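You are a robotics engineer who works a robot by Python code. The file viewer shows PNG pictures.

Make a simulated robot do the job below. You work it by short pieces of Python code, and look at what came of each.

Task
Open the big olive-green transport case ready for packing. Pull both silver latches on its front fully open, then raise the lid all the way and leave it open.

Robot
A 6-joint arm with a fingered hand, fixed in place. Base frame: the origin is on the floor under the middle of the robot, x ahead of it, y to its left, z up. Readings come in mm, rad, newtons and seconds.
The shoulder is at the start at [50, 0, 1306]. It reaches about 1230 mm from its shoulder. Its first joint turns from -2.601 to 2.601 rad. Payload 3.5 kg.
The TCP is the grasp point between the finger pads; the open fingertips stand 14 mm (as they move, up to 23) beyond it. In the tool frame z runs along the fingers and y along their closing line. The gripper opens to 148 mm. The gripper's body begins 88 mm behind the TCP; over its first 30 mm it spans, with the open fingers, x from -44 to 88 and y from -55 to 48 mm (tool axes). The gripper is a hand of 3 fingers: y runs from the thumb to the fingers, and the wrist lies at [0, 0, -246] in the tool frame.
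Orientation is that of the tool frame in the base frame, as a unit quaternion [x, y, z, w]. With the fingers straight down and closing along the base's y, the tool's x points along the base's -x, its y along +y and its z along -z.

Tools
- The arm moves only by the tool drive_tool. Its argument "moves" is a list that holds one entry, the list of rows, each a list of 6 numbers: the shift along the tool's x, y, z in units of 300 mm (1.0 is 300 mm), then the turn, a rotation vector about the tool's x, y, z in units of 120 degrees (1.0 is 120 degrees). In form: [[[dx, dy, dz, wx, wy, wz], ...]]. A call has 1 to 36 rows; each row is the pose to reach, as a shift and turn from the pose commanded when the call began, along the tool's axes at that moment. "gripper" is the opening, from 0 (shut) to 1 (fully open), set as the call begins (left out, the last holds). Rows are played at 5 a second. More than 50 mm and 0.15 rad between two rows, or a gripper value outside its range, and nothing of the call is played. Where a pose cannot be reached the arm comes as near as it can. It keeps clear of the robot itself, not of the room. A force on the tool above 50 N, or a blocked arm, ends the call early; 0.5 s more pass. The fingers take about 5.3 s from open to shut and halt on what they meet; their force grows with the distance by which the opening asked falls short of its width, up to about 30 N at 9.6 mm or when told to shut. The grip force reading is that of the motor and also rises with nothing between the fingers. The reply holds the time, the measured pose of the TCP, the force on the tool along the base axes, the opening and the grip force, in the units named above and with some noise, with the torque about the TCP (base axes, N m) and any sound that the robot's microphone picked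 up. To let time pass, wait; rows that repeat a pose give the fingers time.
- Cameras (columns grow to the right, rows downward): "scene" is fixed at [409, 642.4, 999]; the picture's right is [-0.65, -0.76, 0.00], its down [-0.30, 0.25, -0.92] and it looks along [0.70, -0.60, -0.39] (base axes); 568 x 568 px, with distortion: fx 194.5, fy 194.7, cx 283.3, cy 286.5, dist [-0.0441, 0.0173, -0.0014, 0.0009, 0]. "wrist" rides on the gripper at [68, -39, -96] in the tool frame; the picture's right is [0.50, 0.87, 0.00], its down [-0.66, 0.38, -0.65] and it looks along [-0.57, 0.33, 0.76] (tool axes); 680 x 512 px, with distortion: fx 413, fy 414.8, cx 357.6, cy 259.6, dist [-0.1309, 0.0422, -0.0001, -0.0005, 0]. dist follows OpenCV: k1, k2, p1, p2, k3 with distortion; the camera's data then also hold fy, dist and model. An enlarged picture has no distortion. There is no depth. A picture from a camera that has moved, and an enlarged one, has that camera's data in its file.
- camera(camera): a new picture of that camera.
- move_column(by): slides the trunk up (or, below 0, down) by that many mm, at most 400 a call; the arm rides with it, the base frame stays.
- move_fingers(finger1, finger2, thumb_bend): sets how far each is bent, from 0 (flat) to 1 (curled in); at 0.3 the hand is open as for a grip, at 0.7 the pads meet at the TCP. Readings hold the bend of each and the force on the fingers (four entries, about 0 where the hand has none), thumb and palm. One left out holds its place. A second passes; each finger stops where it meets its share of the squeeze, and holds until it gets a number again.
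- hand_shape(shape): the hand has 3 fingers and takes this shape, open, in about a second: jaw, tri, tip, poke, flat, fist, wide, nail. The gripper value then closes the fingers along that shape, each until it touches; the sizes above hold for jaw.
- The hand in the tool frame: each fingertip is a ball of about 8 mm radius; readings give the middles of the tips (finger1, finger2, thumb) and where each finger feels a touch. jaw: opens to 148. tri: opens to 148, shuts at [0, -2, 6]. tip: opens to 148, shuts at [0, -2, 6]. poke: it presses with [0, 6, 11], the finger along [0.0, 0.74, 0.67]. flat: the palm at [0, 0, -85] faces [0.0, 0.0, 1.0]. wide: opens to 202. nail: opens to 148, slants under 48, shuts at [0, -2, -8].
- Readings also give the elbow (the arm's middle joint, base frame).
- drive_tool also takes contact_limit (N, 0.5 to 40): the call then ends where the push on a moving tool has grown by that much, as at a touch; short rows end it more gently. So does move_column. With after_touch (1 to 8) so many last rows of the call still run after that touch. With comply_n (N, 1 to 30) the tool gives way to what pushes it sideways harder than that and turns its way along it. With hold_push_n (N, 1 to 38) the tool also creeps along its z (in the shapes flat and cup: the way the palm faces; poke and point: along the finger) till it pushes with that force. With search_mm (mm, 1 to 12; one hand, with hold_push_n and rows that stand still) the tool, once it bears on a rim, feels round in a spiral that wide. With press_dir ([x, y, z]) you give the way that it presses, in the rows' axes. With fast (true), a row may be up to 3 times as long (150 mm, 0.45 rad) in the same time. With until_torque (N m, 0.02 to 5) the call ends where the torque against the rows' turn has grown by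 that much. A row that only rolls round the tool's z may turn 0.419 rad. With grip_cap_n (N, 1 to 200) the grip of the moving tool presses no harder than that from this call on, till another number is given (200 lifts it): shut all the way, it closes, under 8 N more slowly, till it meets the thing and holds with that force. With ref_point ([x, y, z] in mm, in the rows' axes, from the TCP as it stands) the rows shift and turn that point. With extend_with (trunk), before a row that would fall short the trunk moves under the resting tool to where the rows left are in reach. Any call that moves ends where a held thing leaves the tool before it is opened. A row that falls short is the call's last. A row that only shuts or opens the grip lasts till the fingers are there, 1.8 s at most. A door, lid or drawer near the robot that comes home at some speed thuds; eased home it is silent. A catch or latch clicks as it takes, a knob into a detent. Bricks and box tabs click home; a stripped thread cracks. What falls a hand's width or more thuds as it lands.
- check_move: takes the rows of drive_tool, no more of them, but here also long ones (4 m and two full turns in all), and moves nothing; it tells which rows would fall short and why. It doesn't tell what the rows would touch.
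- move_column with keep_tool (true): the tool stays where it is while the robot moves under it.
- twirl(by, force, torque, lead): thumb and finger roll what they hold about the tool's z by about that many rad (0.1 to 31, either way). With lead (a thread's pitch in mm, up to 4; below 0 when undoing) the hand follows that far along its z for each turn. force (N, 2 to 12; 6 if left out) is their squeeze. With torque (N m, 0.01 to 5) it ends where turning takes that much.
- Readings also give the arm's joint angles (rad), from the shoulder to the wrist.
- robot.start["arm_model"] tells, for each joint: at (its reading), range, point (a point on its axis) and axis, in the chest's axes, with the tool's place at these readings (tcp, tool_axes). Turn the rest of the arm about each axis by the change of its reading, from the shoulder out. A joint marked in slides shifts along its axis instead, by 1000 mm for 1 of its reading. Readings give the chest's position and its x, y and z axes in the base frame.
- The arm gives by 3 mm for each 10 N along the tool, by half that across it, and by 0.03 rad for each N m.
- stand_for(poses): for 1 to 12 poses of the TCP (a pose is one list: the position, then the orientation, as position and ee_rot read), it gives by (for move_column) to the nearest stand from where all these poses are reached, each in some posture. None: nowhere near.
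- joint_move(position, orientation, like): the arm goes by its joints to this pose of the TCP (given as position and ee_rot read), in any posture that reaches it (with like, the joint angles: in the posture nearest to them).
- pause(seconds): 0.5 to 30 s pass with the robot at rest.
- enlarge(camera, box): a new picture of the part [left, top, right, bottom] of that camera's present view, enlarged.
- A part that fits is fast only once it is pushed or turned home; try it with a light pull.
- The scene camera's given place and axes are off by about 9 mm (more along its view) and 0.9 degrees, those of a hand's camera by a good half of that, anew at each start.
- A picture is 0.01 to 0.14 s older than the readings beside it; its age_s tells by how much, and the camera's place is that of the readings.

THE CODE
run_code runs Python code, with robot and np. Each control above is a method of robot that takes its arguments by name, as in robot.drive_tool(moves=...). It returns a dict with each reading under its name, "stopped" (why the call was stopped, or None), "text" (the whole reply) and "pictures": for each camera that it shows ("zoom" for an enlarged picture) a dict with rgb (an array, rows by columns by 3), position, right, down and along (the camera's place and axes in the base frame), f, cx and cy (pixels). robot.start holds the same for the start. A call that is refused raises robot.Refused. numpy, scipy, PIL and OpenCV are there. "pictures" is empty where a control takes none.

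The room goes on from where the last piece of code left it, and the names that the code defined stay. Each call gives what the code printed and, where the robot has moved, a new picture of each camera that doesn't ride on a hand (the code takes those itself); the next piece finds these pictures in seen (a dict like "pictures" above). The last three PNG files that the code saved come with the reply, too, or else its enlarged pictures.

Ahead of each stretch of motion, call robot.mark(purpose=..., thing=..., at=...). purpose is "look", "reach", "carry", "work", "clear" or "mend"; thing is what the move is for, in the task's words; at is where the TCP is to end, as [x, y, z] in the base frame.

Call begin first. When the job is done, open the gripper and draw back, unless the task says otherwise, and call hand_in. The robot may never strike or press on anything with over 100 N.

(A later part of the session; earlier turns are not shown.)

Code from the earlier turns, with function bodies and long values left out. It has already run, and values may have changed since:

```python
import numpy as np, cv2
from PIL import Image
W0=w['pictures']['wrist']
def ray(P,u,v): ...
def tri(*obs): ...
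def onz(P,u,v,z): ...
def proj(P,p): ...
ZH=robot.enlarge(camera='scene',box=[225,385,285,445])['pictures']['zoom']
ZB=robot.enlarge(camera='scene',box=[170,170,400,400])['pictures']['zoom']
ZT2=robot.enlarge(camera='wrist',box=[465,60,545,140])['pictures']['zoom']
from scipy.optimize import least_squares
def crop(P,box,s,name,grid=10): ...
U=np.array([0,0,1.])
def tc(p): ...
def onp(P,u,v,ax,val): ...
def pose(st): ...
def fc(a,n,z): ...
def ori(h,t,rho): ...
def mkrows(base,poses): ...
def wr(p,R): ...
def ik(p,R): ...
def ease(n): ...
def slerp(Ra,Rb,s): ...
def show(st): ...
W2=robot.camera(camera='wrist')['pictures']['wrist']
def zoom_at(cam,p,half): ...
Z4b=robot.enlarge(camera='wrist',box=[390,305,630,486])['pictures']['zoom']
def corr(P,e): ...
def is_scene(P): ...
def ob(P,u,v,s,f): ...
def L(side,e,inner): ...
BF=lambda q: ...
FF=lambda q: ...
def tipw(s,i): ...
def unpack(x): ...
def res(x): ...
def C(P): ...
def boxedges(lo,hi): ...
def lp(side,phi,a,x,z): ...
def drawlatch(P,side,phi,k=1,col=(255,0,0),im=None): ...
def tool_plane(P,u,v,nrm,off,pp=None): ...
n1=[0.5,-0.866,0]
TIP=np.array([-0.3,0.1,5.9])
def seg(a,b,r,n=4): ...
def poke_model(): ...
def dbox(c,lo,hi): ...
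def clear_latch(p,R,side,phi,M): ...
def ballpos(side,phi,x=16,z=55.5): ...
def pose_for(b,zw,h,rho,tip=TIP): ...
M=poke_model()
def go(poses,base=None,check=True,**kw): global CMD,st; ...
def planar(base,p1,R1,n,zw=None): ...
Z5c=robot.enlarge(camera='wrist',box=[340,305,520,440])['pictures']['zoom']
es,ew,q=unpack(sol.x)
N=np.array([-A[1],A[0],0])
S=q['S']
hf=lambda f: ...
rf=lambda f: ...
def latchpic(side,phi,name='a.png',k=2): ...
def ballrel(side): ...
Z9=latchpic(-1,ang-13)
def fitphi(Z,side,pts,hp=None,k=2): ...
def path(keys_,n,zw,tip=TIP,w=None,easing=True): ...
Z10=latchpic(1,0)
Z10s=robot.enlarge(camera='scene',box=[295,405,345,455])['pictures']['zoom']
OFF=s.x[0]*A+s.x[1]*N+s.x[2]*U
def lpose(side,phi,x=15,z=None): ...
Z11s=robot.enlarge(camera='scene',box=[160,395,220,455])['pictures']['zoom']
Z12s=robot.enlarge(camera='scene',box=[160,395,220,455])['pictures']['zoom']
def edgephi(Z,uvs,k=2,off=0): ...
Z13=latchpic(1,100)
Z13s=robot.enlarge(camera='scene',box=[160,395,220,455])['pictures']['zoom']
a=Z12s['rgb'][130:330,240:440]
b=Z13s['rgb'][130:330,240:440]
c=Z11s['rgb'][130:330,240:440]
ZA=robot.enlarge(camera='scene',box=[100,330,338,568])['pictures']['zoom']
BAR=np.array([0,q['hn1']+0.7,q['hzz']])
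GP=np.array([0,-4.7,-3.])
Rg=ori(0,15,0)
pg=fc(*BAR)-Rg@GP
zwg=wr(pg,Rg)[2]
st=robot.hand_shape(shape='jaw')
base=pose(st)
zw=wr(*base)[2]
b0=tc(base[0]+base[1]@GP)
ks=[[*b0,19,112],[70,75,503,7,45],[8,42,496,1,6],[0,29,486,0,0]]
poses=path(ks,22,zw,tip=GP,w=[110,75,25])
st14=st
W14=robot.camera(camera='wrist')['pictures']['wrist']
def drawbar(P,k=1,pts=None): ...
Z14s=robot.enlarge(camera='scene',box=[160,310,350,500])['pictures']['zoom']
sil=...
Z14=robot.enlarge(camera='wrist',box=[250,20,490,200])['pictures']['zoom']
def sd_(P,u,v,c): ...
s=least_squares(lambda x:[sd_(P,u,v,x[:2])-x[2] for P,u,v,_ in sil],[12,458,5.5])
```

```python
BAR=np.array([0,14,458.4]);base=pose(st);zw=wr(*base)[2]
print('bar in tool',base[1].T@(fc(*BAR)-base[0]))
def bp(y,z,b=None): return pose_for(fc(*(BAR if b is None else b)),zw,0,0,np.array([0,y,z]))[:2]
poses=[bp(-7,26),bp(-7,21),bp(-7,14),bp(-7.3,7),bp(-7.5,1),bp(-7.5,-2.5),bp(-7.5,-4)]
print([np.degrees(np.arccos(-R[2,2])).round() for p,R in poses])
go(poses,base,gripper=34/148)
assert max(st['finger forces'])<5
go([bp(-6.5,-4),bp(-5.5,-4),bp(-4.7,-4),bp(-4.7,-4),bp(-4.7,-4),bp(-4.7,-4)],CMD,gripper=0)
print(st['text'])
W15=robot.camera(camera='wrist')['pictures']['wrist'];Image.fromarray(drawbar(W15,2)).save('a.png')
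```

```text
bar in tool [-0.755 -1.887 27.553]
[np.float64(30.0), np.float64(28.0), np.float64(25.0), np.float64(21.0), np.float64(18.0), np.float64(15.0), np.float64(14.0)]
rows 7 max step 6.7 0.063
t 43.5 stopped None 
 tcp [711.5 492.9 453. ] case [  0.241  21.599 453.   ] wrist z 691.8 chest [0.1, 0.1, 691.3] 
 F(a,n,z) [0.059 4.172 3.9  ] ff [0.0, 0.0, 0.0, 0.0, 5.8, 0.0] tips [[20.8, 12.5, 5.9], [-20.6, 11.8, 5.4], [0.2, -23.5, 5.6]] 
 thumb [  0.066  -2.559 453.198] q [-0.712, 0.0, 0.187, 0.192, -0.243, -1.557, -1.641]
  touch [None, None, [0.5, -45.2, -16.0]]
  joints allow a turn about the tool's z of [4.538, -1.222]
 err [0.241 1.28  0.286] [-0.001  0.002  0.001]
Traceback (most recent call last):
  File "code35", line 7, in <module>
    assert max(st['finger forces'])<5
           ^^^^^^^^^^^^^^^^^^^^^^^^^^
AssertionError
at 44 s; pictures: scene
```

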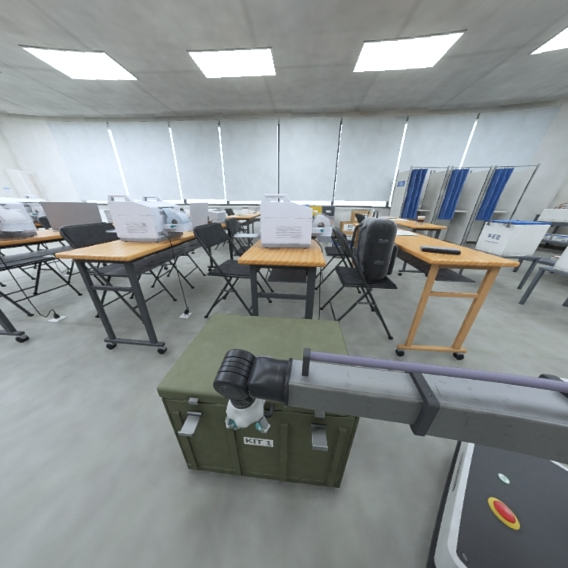

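```python
pp=pose(st14)
print('thumb',tool_plane(W14,520/2,387/2,[1,0,0],8,pp),tool_plane(W14,283/2,440/2,[1,0,0],10,pp))
print('f1',tool_plane(W14,883/2,352/2,n1,8,pp),tool_plane(W14,1053/2,447/2,n1,9,pp))
go([bp(-7,-3),bp(-6,-2.5),bp(-5,-2),bp(-4.7,-2),bp(-4.7,-2),bp(-4.7,-2)],CMD,gripper=0)
print(st['text'])
W15=robot.camera(camera='wrist')['pictures']['wrist'];Image.fromarray(drawbar(W15,2)).save('a.png')
```

```text
thumb [  0.    -27.079 -13.496] [  0.    -47.168 -41.452]
f1 [ 31.011  17.904 -12.071] [ 42.047  24.276 -42.292]
rows 6 max step 1.1 0.016
t 45.2 stopped None 
 tcp [714.4 489.9 455.2] case [  0.182  17.426 455.2  ] wrist z 691.8 chest [0.6, 0.3, 691.1] 
 F(a,n,z) [-1.203  0.209  0.   ] ff [0.0, 0.1, 0.0, 0.0, 18.3, 0.0] tips [[5.0, 1.5, 4.9], [-5.4, 2.4, 4.6], [0.0, -14.7, 4.4]] 
 thumb [  0.193   2.083 454.993] q [-0.717, 0.0, 0.187, 0.19, -0.278, -1.553, -1.635]
  mean force [-1.73, 1.61, 0.14]
  touch [None, None, [0.4, -12.1, 0.4]]
  joints allow a turn about the tool's z of [4.538, -1.222]
 err [ 0.182 -0.533  0.027] [0.002 0.004 0.001]
time_s: 45.2
position: [714.4, 489.9, 455.2]
ee_rot: [-0.378, 0.915, -0.128, 0.052]
wrist_force: [-1.0, -0.7, 0.0]
mean force: [-1.73, 1.61, 0.14]
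moment: [0.02, 0.03, 0.01]
width: 10.9
grip_force: 30.0
shape: jaw
bend: [0.71, 0.71, 0.64]
finger forces: [0.0, 0.1, 0.0, 0.0, 18.3, 0.0]
fingertips: [[5.0, 1.5, 4.9], [-5.4, 2.4, 4.6], [0.0, -14.7, 4.4]]
touch: [-, -, [0.4, -12.1, 0.4]]
joint angles: [-0.717, 0.0, 0.187, 0.19, -0.278, -1.553, -1.635]
elbow: [592.0, 473.0, 694.3]
joints allow a turn about the tool's z of: [4.538, -1.222]
trunk travel left (down, up): [-207.0, 763.0]
chest position: [0.6, 0.3, 691.1]
chest axes: [[1.0, -0.0003, -0.0004], [0.0003, 1.0, -0.0004], [0.0004, 0.0004, 1.0]]
at 45 s; pictures: scene, a.png
```

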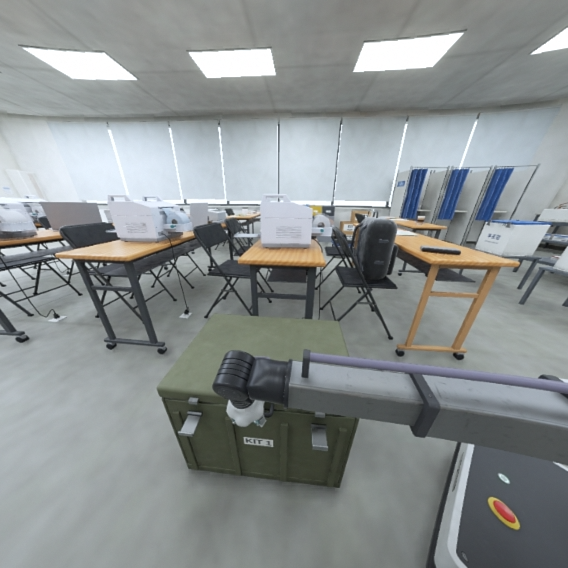

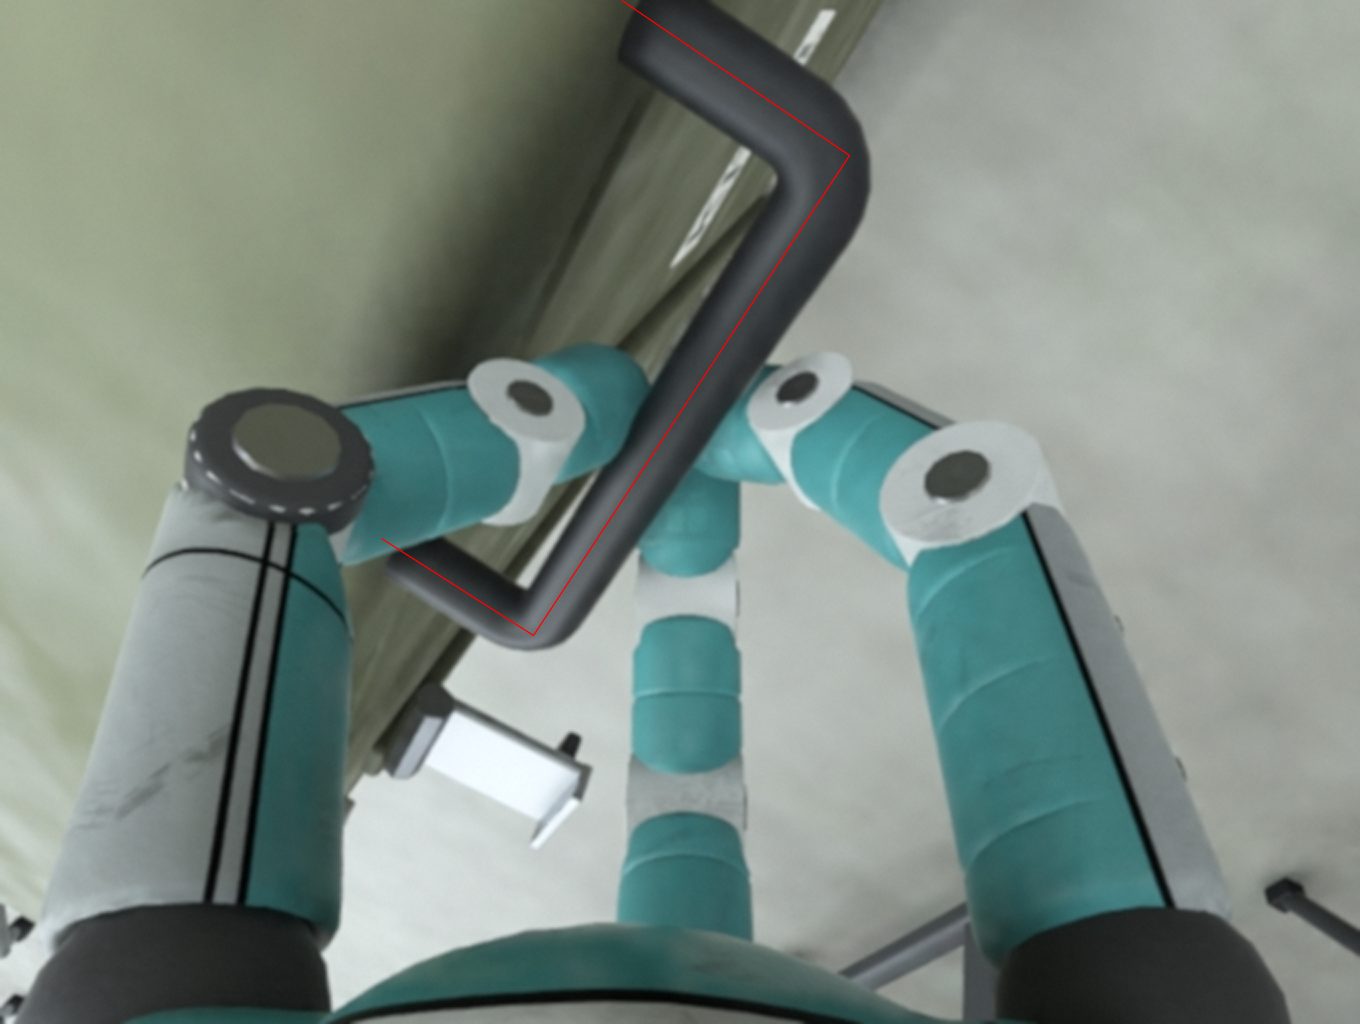

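```python
r=robot.enlarge(camera='wrist',box=[220,130,460,310]);Z15=r['pictures']['zoom'];print(r['text'])
im=drawbar(Z15,2)
for i in range(3):
    c=tipw(st,i);Q=C(Z15);uv=proj(Q,c)*2;rad=8.5*Q['f']*2/((c-Q['position'])@Q['along']);cv2.circle(im,(int(uv[0]),int(uv[1])),int(rad),(255,255,0),1)
Image.fromarray(im).save('a.png')
Z15s=robot.enlarge(camera='scene',box=[215,380,290,455])['pictures']['zoom'];Image.fromarray(drawbar(Z15s,1)).save('b.png')
print(robot.camera(camera='wrist')['text'])
pp=pose(st)
print('thumb',tool_plane(W15,530/2,397/2,[1,0,0],8,pp),tool_plane(W15,286/2,441/2,[1,0,0],10,pp))
print('f1',tool_plane(W15,797/2,386/2,n1,8,pp),tool_plane(W15,957/2,474/2,n1,9,pp))
print('bar in tool',pp[1].T@(fc(*BAR)-pp[0]))
```

```text
2.77 times; it has an f, cx and cy of its own
taken
thumb [  0.    -25.504 -15.421] [  0.    -46.642 -41.748]
f1 [ 20.061  11.582 -11.066] [ 33.413  19.291 -40.666]
bar in tool [ 0.19  -4.171 -2.139]
at 45 s; pictures: a.png, b.png
```

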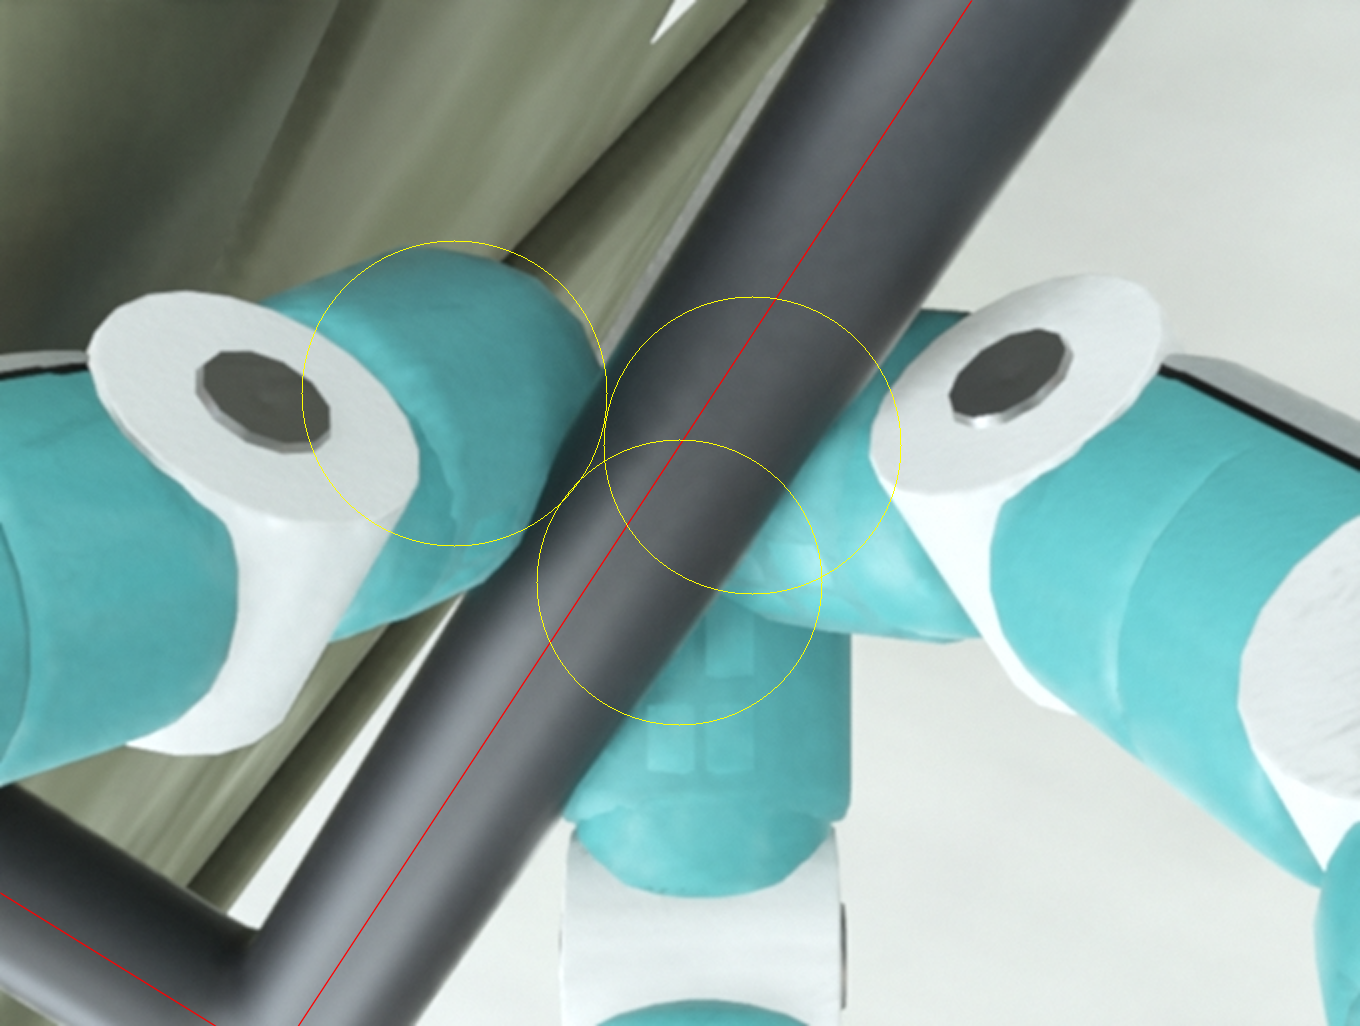

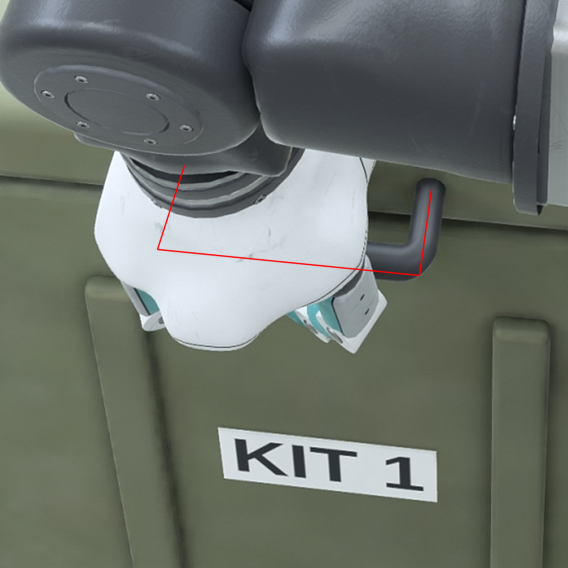

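```python
HINGE=np.array([-447.,440.])
robot.mark(purpose='work',thing='case lid',at=[float(v) for v in fc(0,-570,880)])
st=robot.move_column(by=85,contact_limit=28);show(st);print(st['width'],st['grip_force'],st['moment'])
BT=np.array([0,-6,-6.])
def lidstate():
    p,R=pose(st);b=tc(p+R@BT);d=b[1:]-HINGE;r=np.hypot(*d);F=np.array(st['wrist_force']);f=np.array([F@N,F[2]]);e=d/r
    print('bar',b,'r',r.round(1),'ang',np.degrees(np.arctan2(d[1],d[0])).round(1),'Fr',(f@e).round(1),'Ft',(f@[-e[1],e[0]]).round(1),'Ftool',R.T@F,'tilt',np.degrees(np.arccos(-R[2,2])).round(1))
lidstate()
def lidpics():
    global Wl,Zl,Sl
    Wl=robot.camera(camera='wrist')['pictures']['wrist'];Image.fromarray(Wl['rgb']).resize((1360,1024),Image.BICUBIC).save('a.png')
    Sl=robot.enlarge(camera='scene',box=[100,160,430,490])['pictures']['zoom'];Image.fromarray(Sl['rgb']).resize((1136,1136),Image.BICUBIC).save('b.png')
lidpics()
```

```text
t 51.0 stopped None 
 tcp [721.5 484.  540.1] case [  1.057   8.237 540.1  ] wrist z 776.5 chest [2.1, 1.2, 776.7] 
 F(a,n,z) [  1.897 -20.501 -10.3  ] ff [0.1, 0.0, 0.0, 0.0, 30.8, 0.0] tips [[5.3, -3.1, 4.5], [-3.3, -3.5, 4.7], [-0.3, -18.9, 5.2]] 
 thumb [  1.282 -11.365 540.343] q [-0.707, 0.0, 0.188, 0.192, -0.281, -1.552, -1.641]
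  touch [None, None, [-0.8, -17.1, -0.9]]
11.0 30.5 [0.16, 0.18, 0.02]
bar [  1.06    4.135 547.528] r 463.8 ang 13.4 Fr -22.3 Ft -5.3 Ftool [ -2.002 -16.835  15.573] tilt 16.1
at 51 s; pictures: scene, a.png, b.png
```

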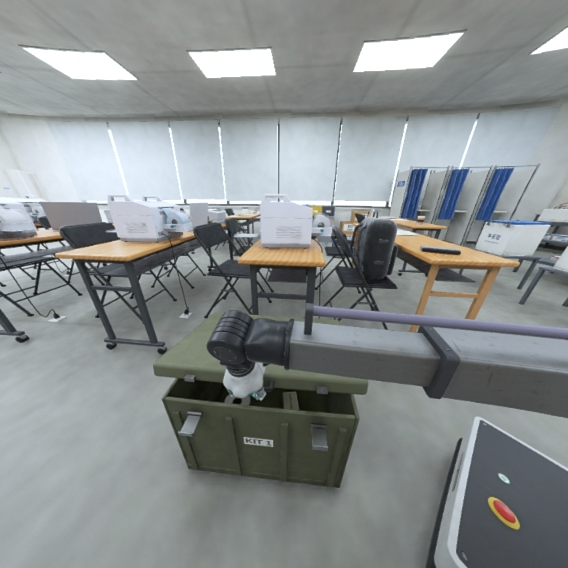

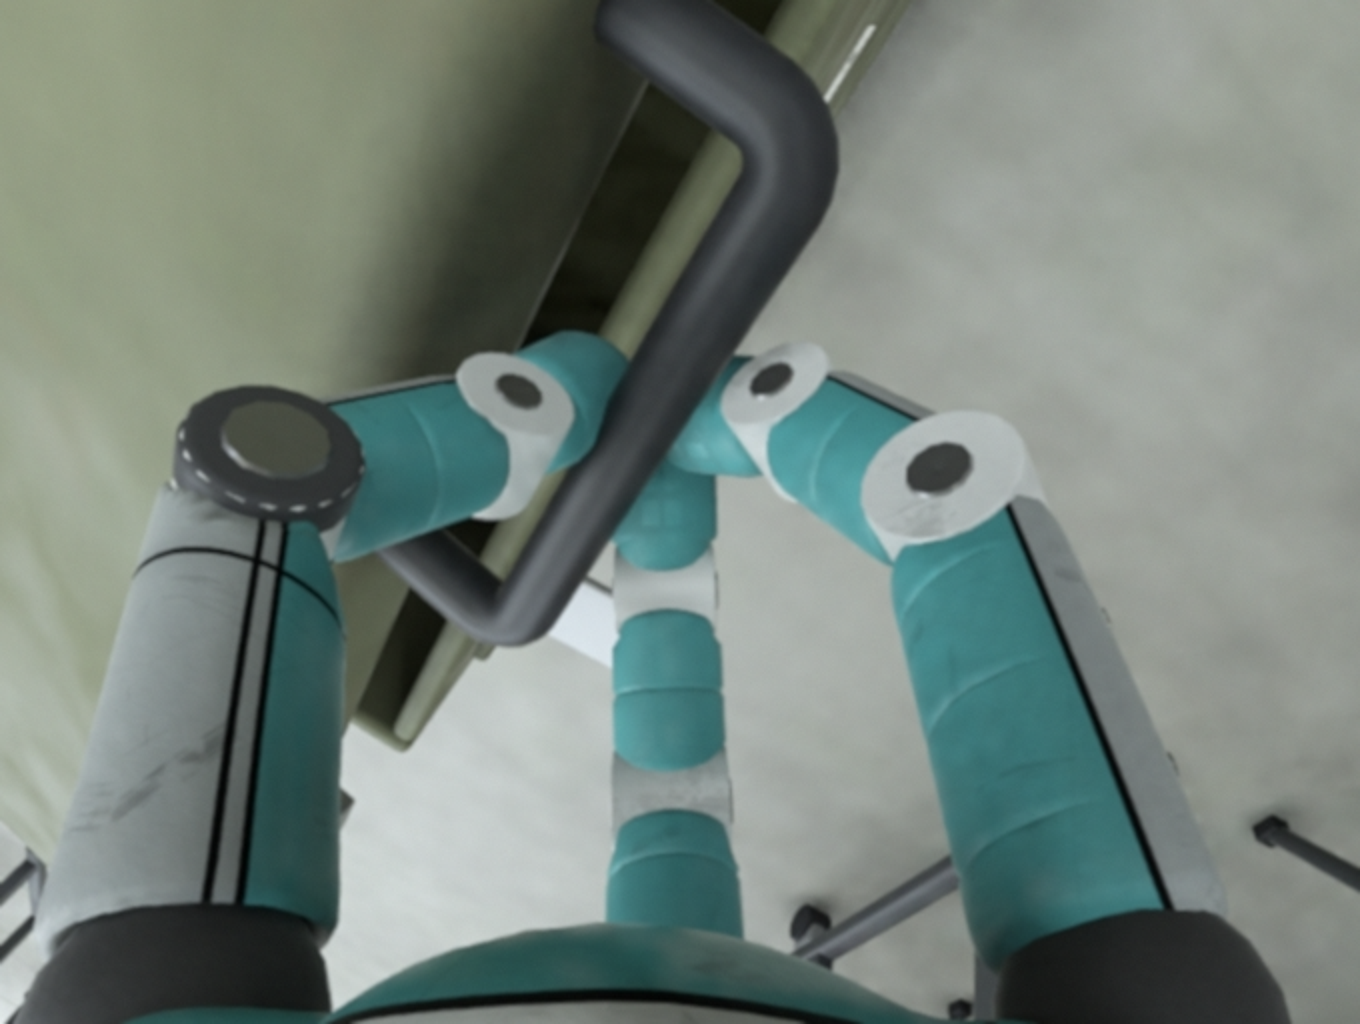

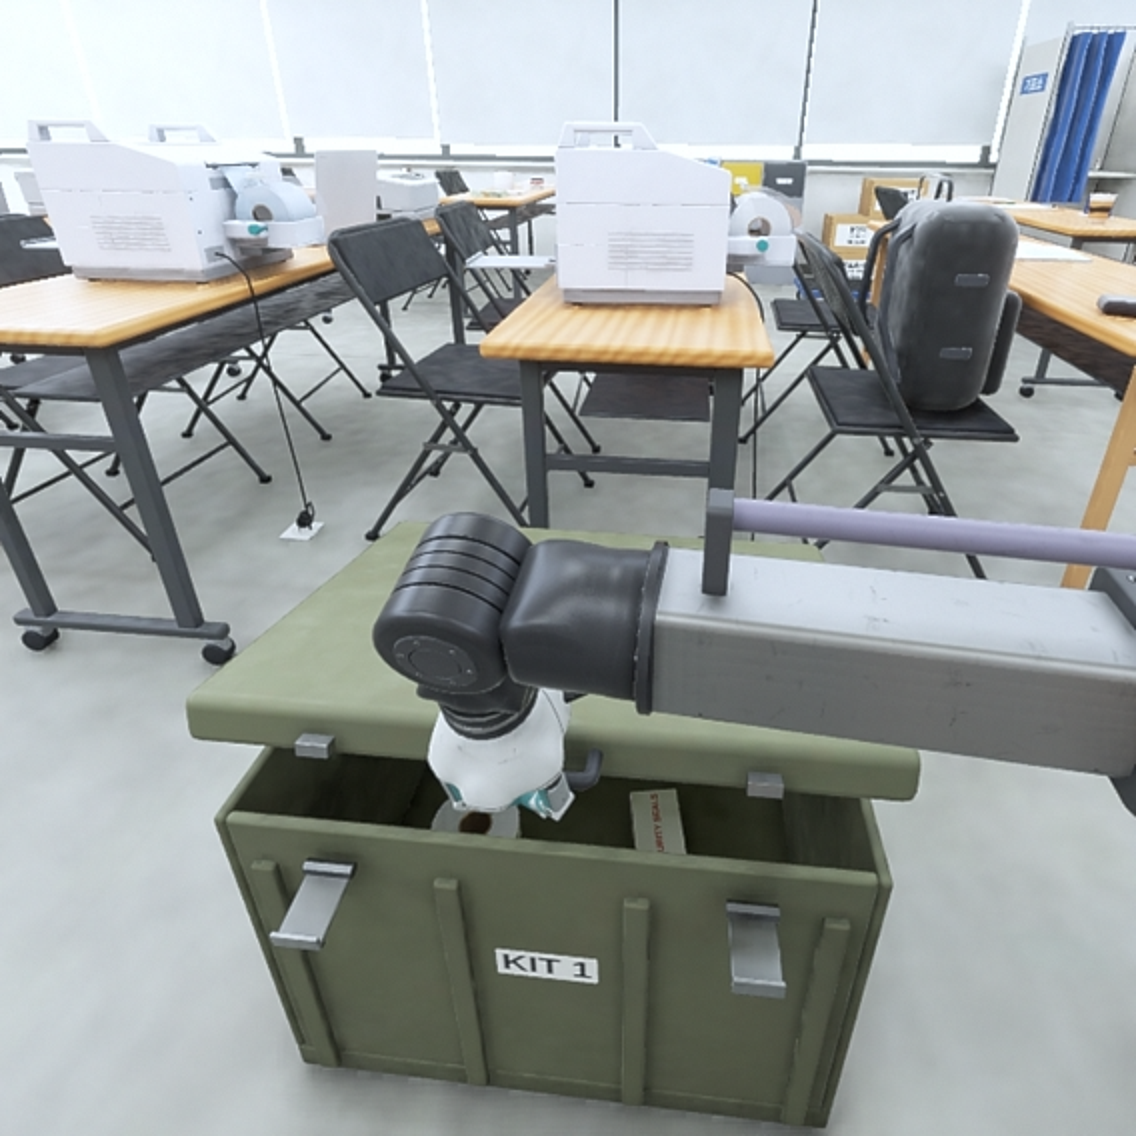

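```python
CMD=(CMD[0]+85*U,CMD[1])
def rcmd(): b=tc(CMD[0]+CMD[1]@BT);return np.hypot(*(b[1:]-HINGE)),b
def shift_to(r,n=4):
    r0,b=rcmd();dn=HINGE[0]+np.sqrt(r*r-(b[2]-HINGE[1])**2)-b[1];print('r_cmd',r0,'dn',dn)
    go([(CMD[0]+N*dn*s,CMD[1]) for s in ease(n)],CMD);lidstate()
def rise_to(r):
    global CMD,st
    r0,b=rcmd();dz=HINGE[1]+np.sqrt(r*r-(b[1]-HINGE[0])**2)-b[2];print('dz',dz)
    st=robot.move_column(by=float(dz));CMD=(CMD[0]+dz*U,CMD[1]);show(st);lidstate();print('err',tc(st['position'])-tc(CMD[0]))
shift_to(447)
assert np.linalg.norm(st['wrist_force'])<28 and abs(tc(st['position'])[1]-tc(CMD[0])[1])<11
lidpics()
```

```text
r_cmd 473.25714653825673 dn -27.006660319017424
rows 4 max step 9.5 0
t 52.3 stopped None 
 tcp [729.4 474.5 540.9] case [ -0.039  -4.07  540.9  ] wrist z 777.6 chest [-0.7, 1.8, 778.0] 
 F(a,n,z) [ 0.597 13.79  -2.3  ] ff [2.2, 4.5, 0.0, 0.0, 0.0, 0.1] tips [[4.4, 0.0, 3.2], [-4.0, 0.7, 3.8], [-0.2, -9.9, 2.3]] 
 thumb [  0.163 -14.223 541.377] q [-0.688, 0.0, 0.188, 0.192, -0.276, -1.546, -1.662]
  touch [[20.0, 1.6, -9.8], [-19.4, 1.9, -9.7], None]
  joints allow a turn about the tool's z of [4.538, -1.222]
 err [-0.039  4.977  0.727] [0.004 0.005 0.   ]
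bar [ -0.033  -8.214 548.305] r 452.0 ang 13.9 Fr 12.8 Ft -5.5 Ftool [-0.6   13.896 -1.535] tilt 15.8
at 52 s; pictures: scene, a.png, b.png
```

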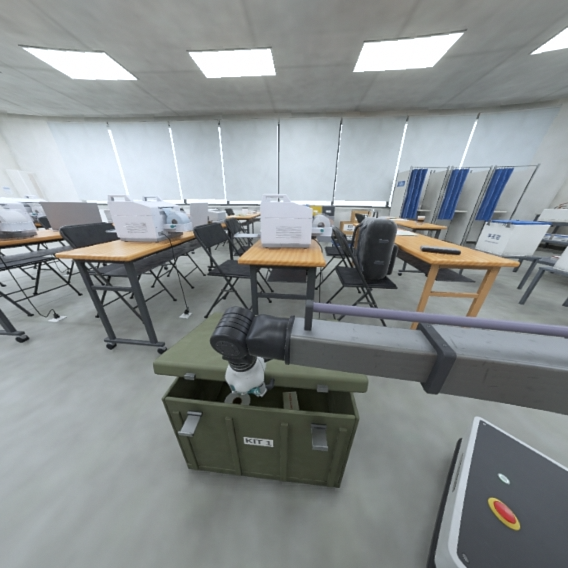

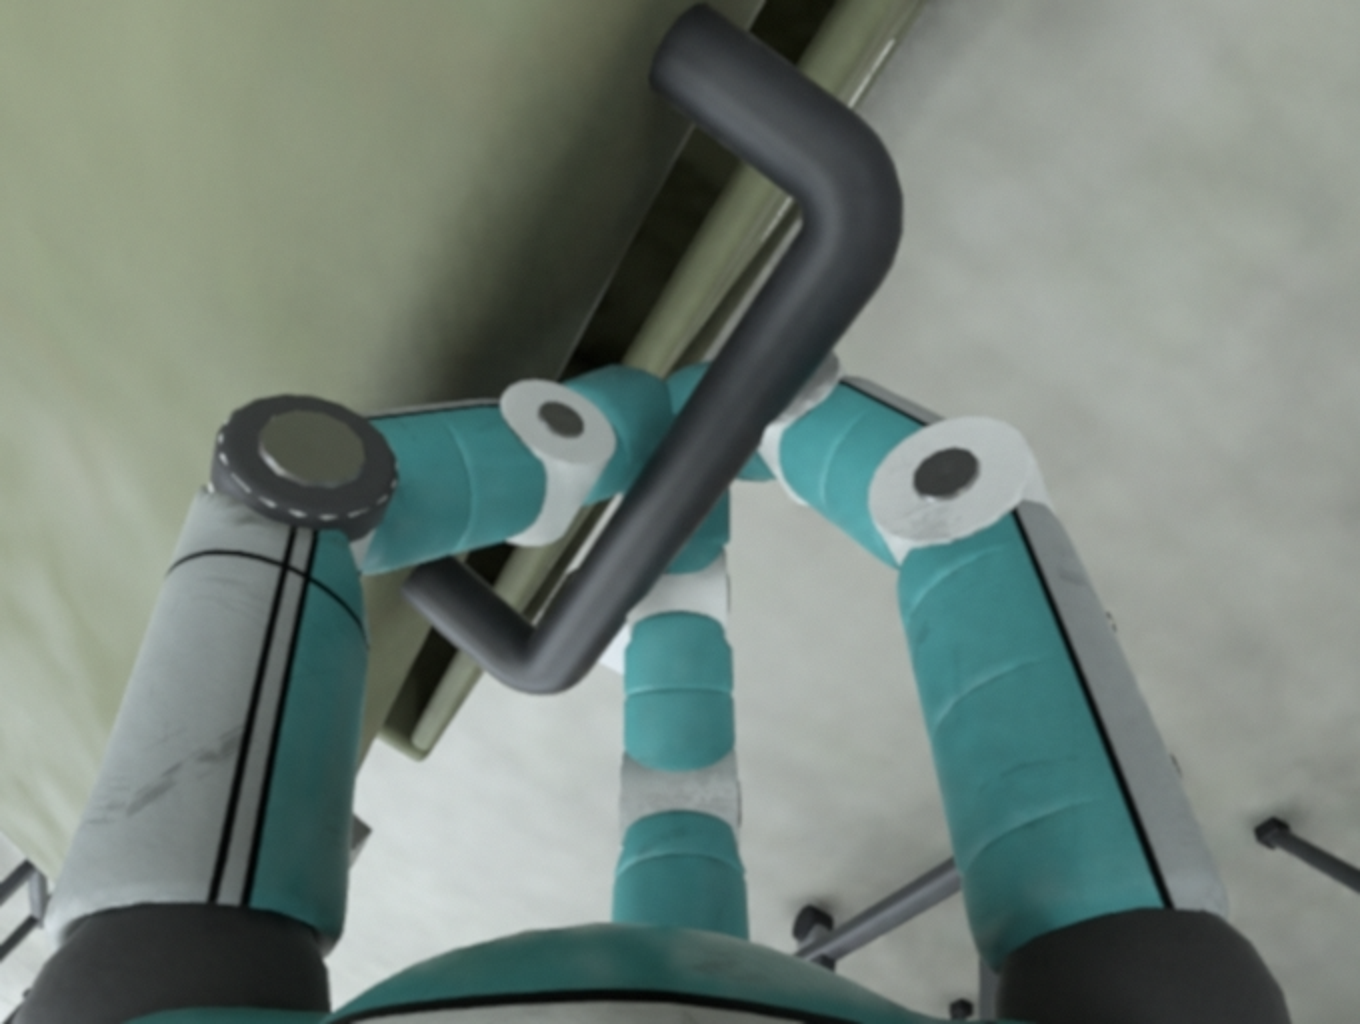

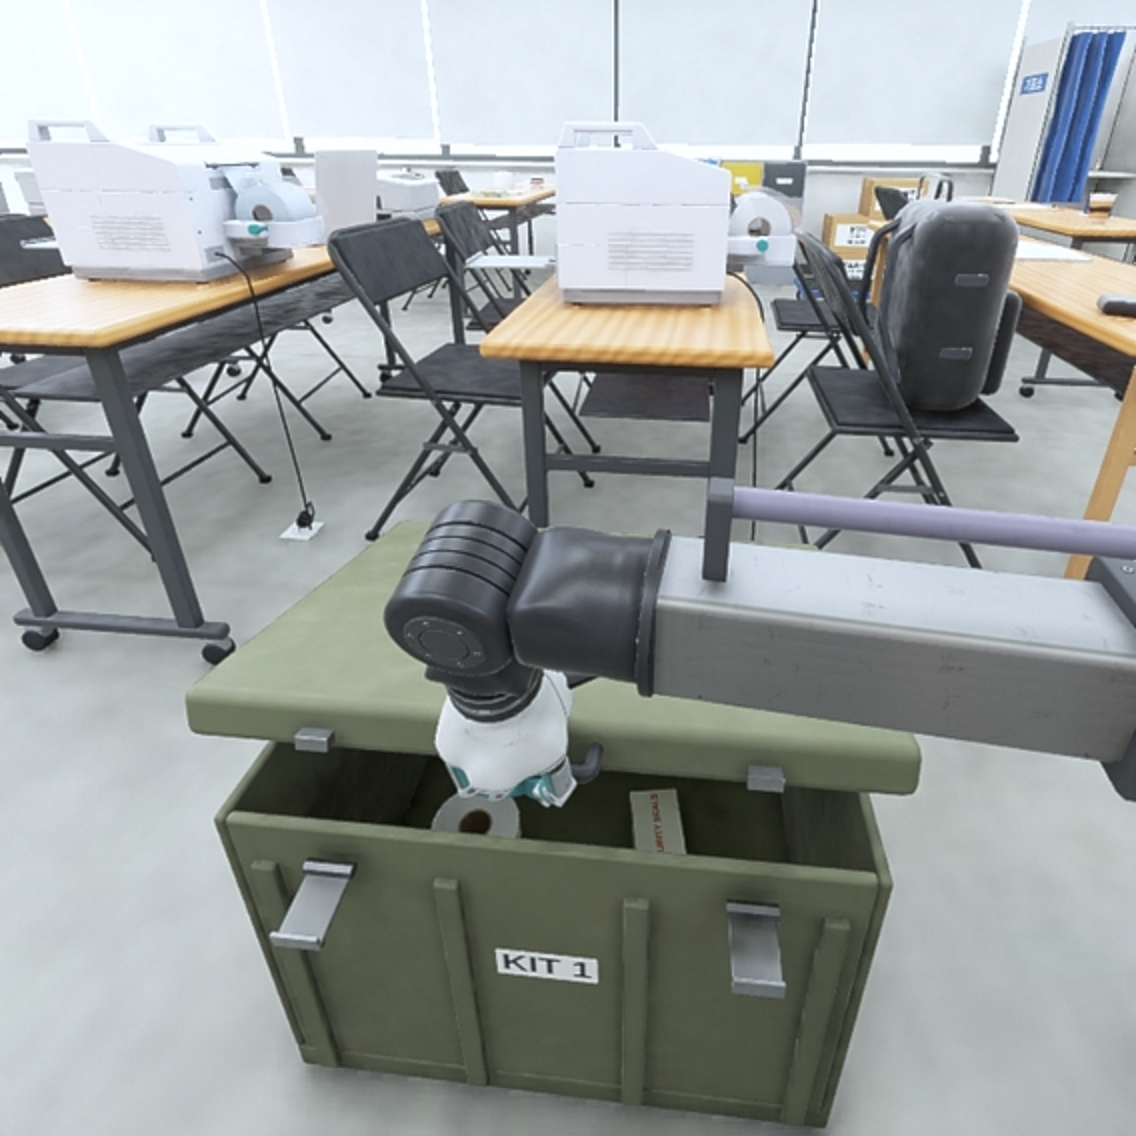

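```python
def ok(): assert np.linalg.norm(st['wrist_force'])<28 and st['stopped'] is None and max(st['finger forces'])>0.8
rise_to(470);ok()
shift_to(447);ok()
rise_to(468);ok()
lidpics()
```

```text
dz 73.14352320448415
t 53.7 stopped None 
 tcp [741.  463.6 612.1] case [  0.502 -19.979 612.1  ] wrist z 848.8 chest [1.6, 0.0, 849.9] 
 F(a,n,z) [ -1.054 -27.015 -16.9  ] ff [0.1, 0.1, 0.1, 0.0, 34.6, 0.0] tips [[5.4, -4.9, 2.4], [-4.8, -4.9, 2.5], [0.1, -15.9, 4.8]] 
 thumb [  0.367 -36.585 611.822] q [-0.677, 0.0, 0.188, 0.192, -0.278, -1.543, -1.674]
  touch [None, None, [-0.2, -16.3, -3.3]]
  the hand was carried 17.0 mm aside 
bar [  0.516 -24.114 619.51 ] r 459.4 ang 23.0 Fr -31.5 Ft -5.0 Ftool [  0.946 -21.378  23.634] tilt 15.8
err [  0.502 -10.932  -1.217]
Traceback (most recent call last):
  File "code40", line 2, in <module>
    rise_to(470);ok()
                 ~~^^
  File "code40", line 1, in ok
    def ok(): assert np.linalg.norm(st['wrist_force'])<28 and st['stopped'] is None and max(st['finger forces'])>0.8
                     ^^^^^^^^^^^^^^^^^^^^^^^^^^^^^^^^^^^^^^^^^^^^^^^^^^^^^^^^^^^^^^^^^^^^^^^^^^^^^^^^^^^^^^^^^^^^^^^
AssertionError
at 54 s; pictures: scene
```

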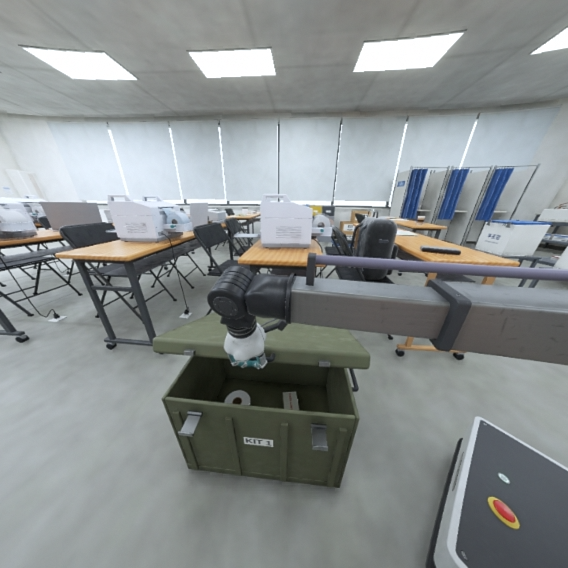

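```python
def cmd_offset():
    c=robot.check_move(moves=[[[0,0,0,0,0,0]]]);T=np.array(c['fingertips at the last pose, as now bent (base frame)'])
    return np.mean([tc(T[i])-tc(tipw(st,i)) for i in range(3)],axis=0)
print(cmd_offset())
Za=robot.enlarge(camera='scene',box=[145,305,255,415])['pictures']['zoom']
Zb=robot.enlarge(camera='scene',box=[275,312,385,422])['pictures']['zoom']
Wl=robot.camera(camera='wrist')['pictures']['wrist'];st17=st;W17=Wl
Image.fromarray(Za['rgb']).resize((1136,1136),Image.BICUBIC).save('a.png');Image.fromarray(Zb['rgb']).resize((1136,1136),Image.BICUBIC).save('b.png');Image.fromarray(Wl['rgb']).resize((1360,1024),Image.BICUBIC).save('c.png')
```

```text
[-0.645 10.582  0.005]
at 54 s; pictures: scene, a.png, b.png, c.png
```

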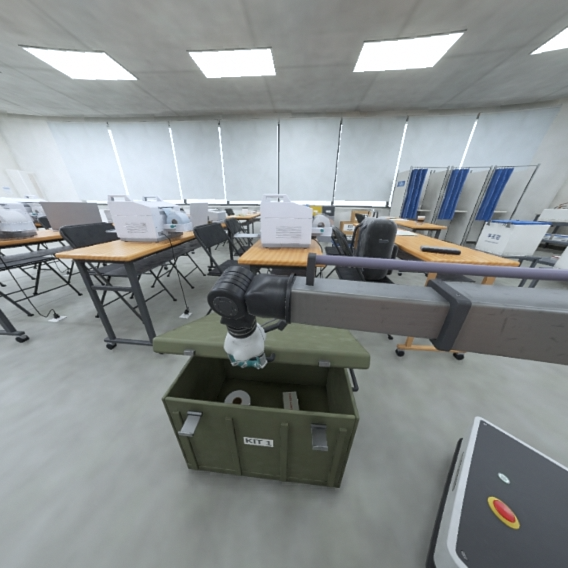

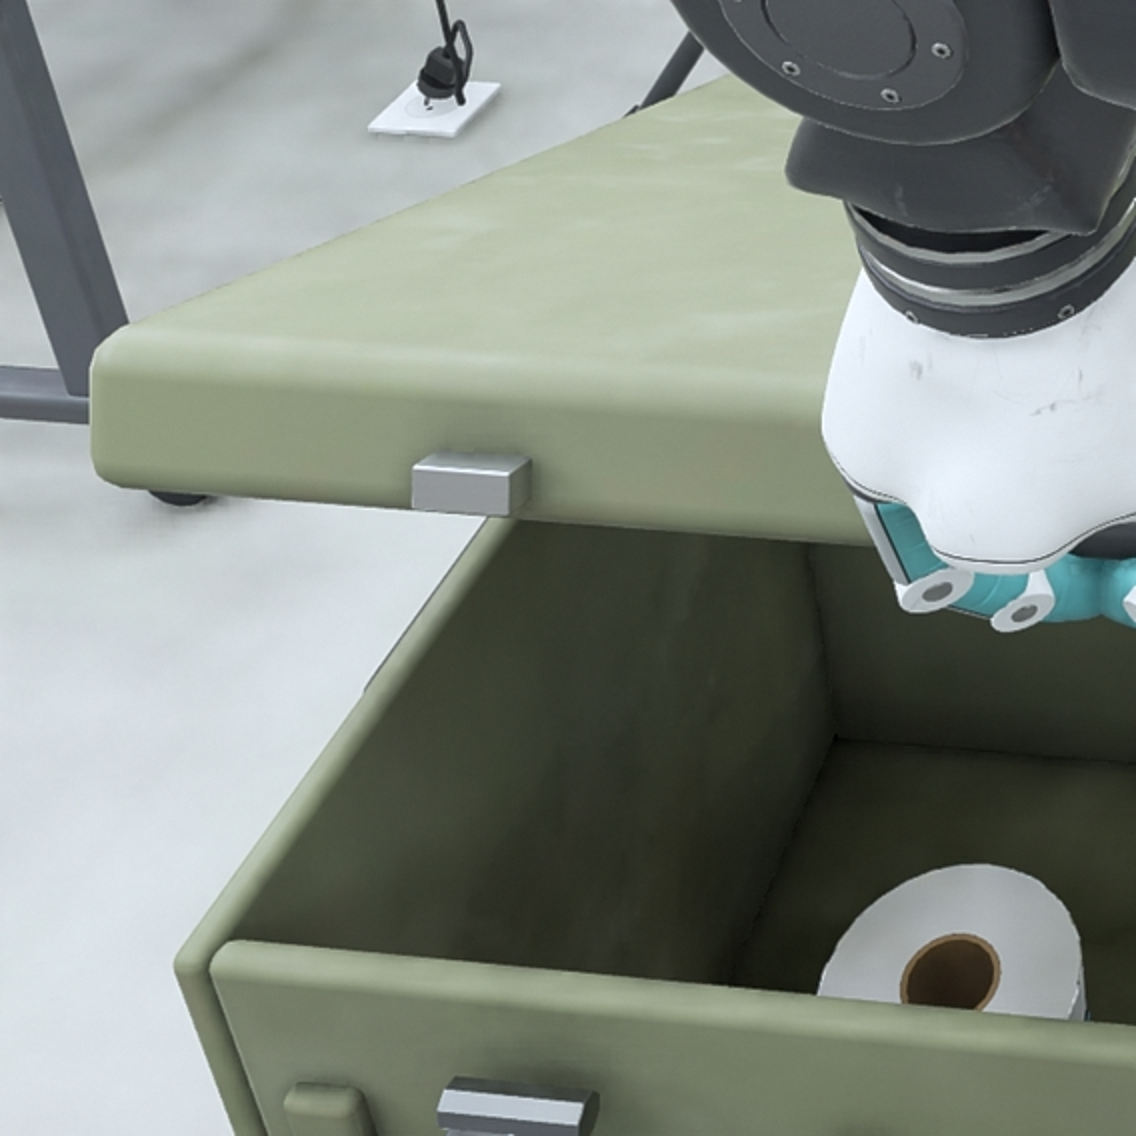

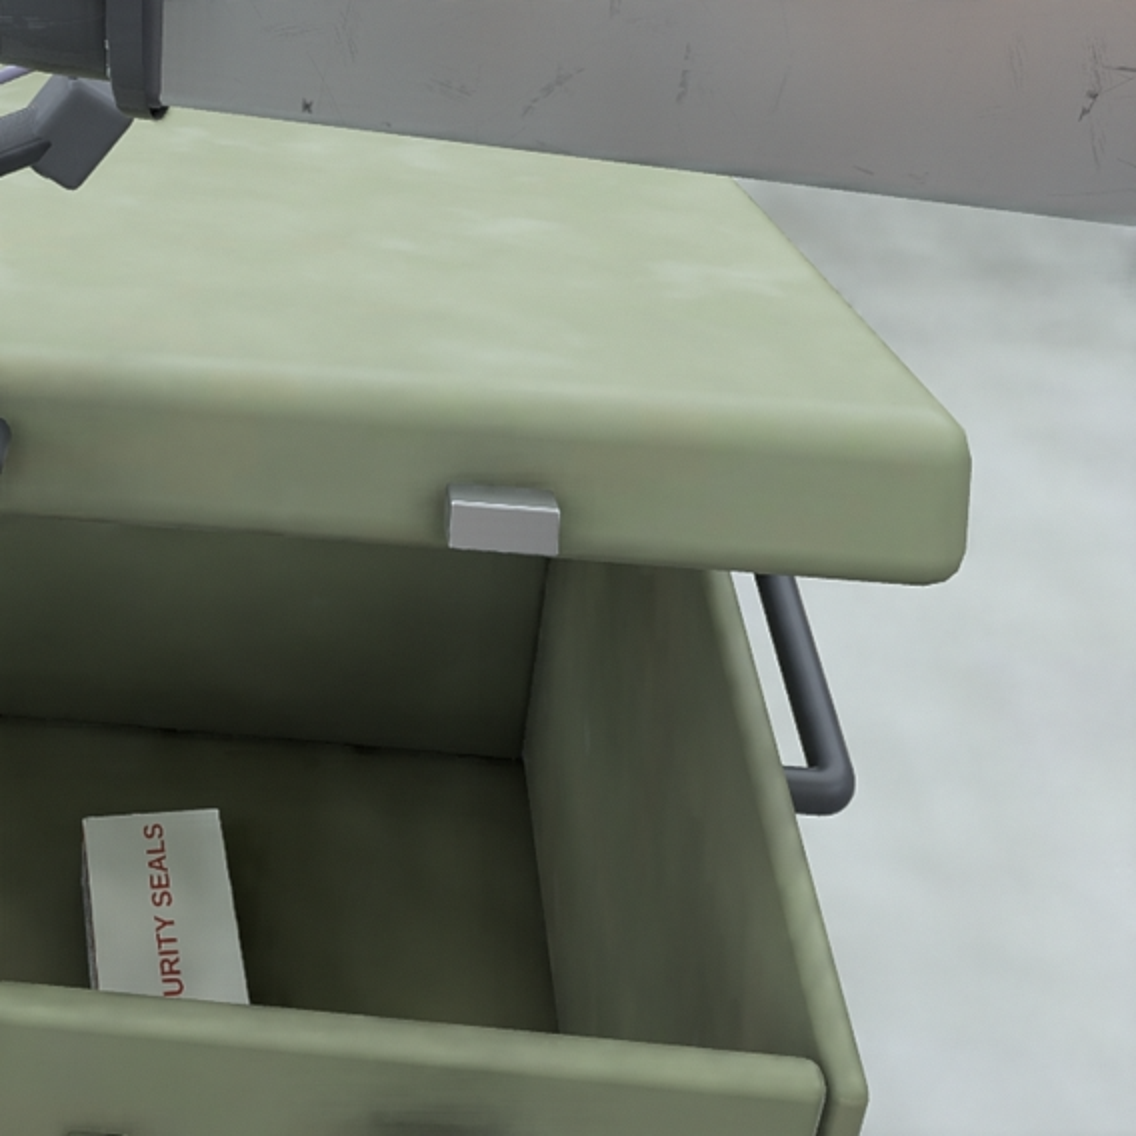

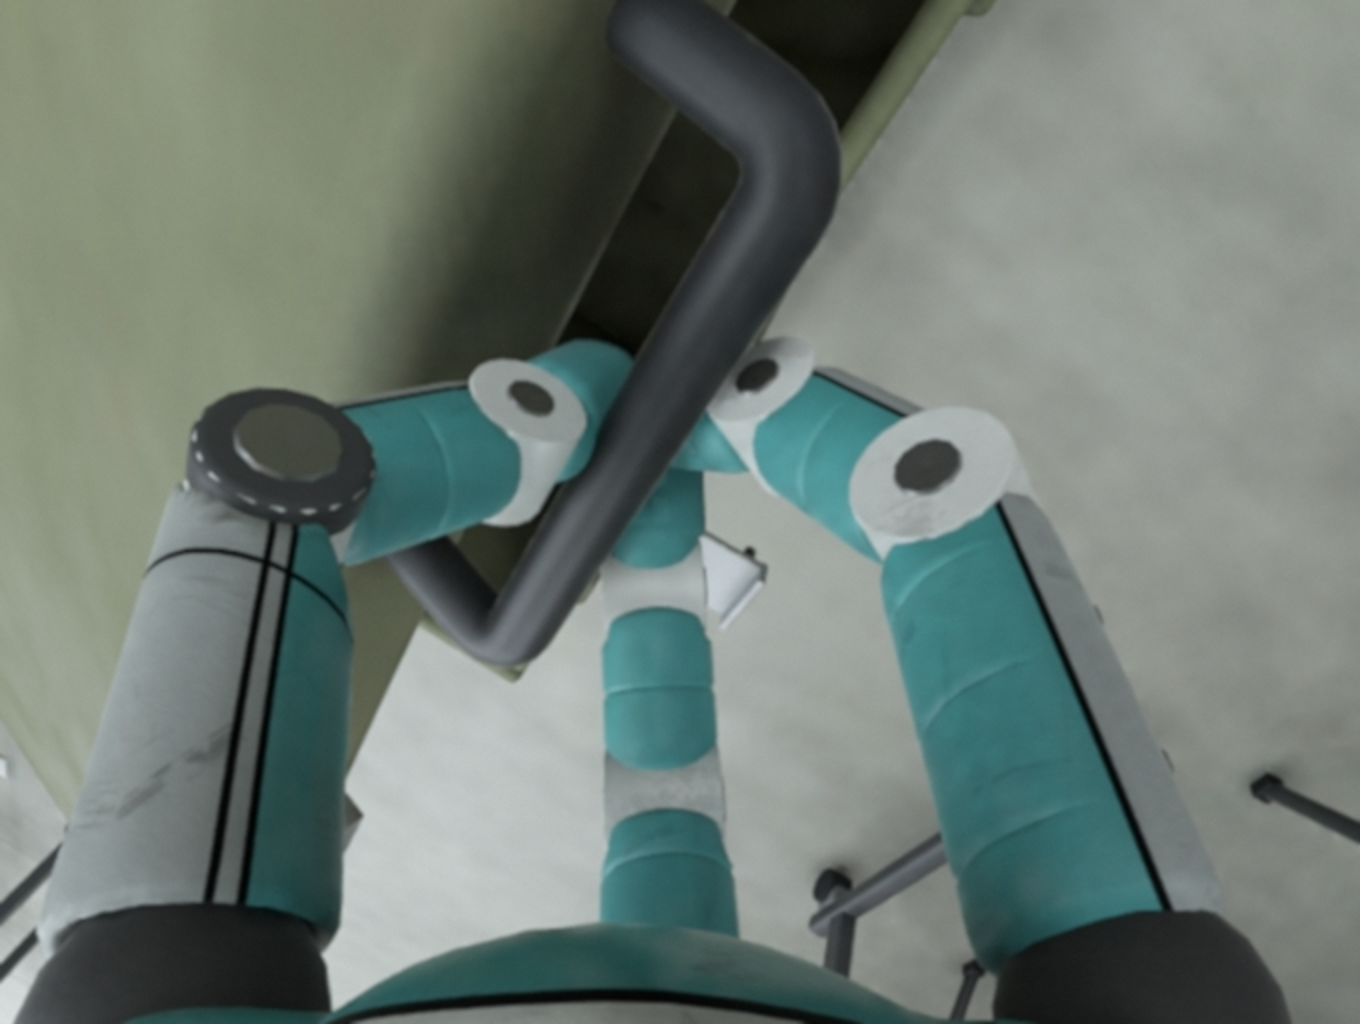

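```python
def fitkeep(ob_,Sk=None,a0=None):
    def r(x):
        return np.concatenate([proj(C(P),fc(x[2]+s_*S+e*x[3],x[0],x[1]))-np.array([u,v])/k for P,u,v,k,s_,e in ob_])
    s=least_squares(r,[-20,500,0,15]);return s.x,s.fun.round(1)
k0=fitkeep([(Z10s,456,209,2,-1,1),(Z10s,672,228,2,-1,-1),(Z13s,270,61,1,1,1),(Z13s,352,69,1,1,-1)]);print(k0)
k1=fitkeep([(Zb,450,502,2,-1,1),(Zb,560,510,2,-1,-1),(Za,412,470,2,1,1),(Za,510,476,2,1,-1)]);print(k1)
for k in (k0,k1):
    d=k[0][:2]-HINGE;print(np.hypot(*d),np.degrees(np.arctan2(d[1],d[0])))
print('side handle',onp(C(Zb),785,790,0,-303)*1, onp(C(Zb),785/2,790/2,0,-303))
print('inner back corners',onp(C(Zb),524/2,758/2,0,-287),onp(C(Za),836/2,737/2,0,287))
print('rim',onp(C(Za),600/2,975/2,1,-33),onp(C(Zb),400/2,1018/2,1,-33))
def bar_tool(W,s_,pts,k=2):
    p,R=pose(s_)
    def r(x):
        o_=[]
        for u,v,xa in pts: o_+=list(proj(C(W),p+R@np.array([xa+x[2],x[0],x[1]]))*k-[u,v])
        return o_
    s=least_squares(r,[-6,-6,0]);b=tc(p+R@np.array([0,*s.x[:2]]));return s.x,b,np.hypot(*(b[1:]-HINGE))
print(bar_tool(W17,st17,[(812,140,50),(500,646,-50)]))
print(bar_tool(W15,{'position':[714.4,489.9,455.2],'ee_rot':[-0.378,0.915,-0.128,0.052]},[(843,162,50),(535,631,-50)]))
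```

```text
(array([ -6.978, 455.79 ,  -0.064,  13.636]), array([-0.2, -1. ,  0.3, -0. ,  0.3,  0.7, -0.4,  0.6]))
(array([-45.021, 613.353,   0.052,  13.987]), array([-0.1,  0.8, -0.1,  0.9,  0.1, -1.2,  0. , -0.5]))
440.30548857697505 2.055131770305245
437.76489559987994 23.328033961851027
side handle [-303.   180.5  655.9] [-303.  -123.8  422.9]
inner back corners [-287.  -417.2   69.7] [ 287.  -430.5   53.5]
rim [170.8 -33.  426.7] [-171.8  -33.   427.4]
(array([-9.303, -7.897,  1.828]), array([  0.519, -26.774, 622.236]), np.float64(458.0394300871963))
(array([-3.689,  0.288, -1.32 ]), array([  0.186,  13.8  , 455.933]), np.float64(461.07527963709305))
at 54 s; pictures: none, as the robot has not moved
```

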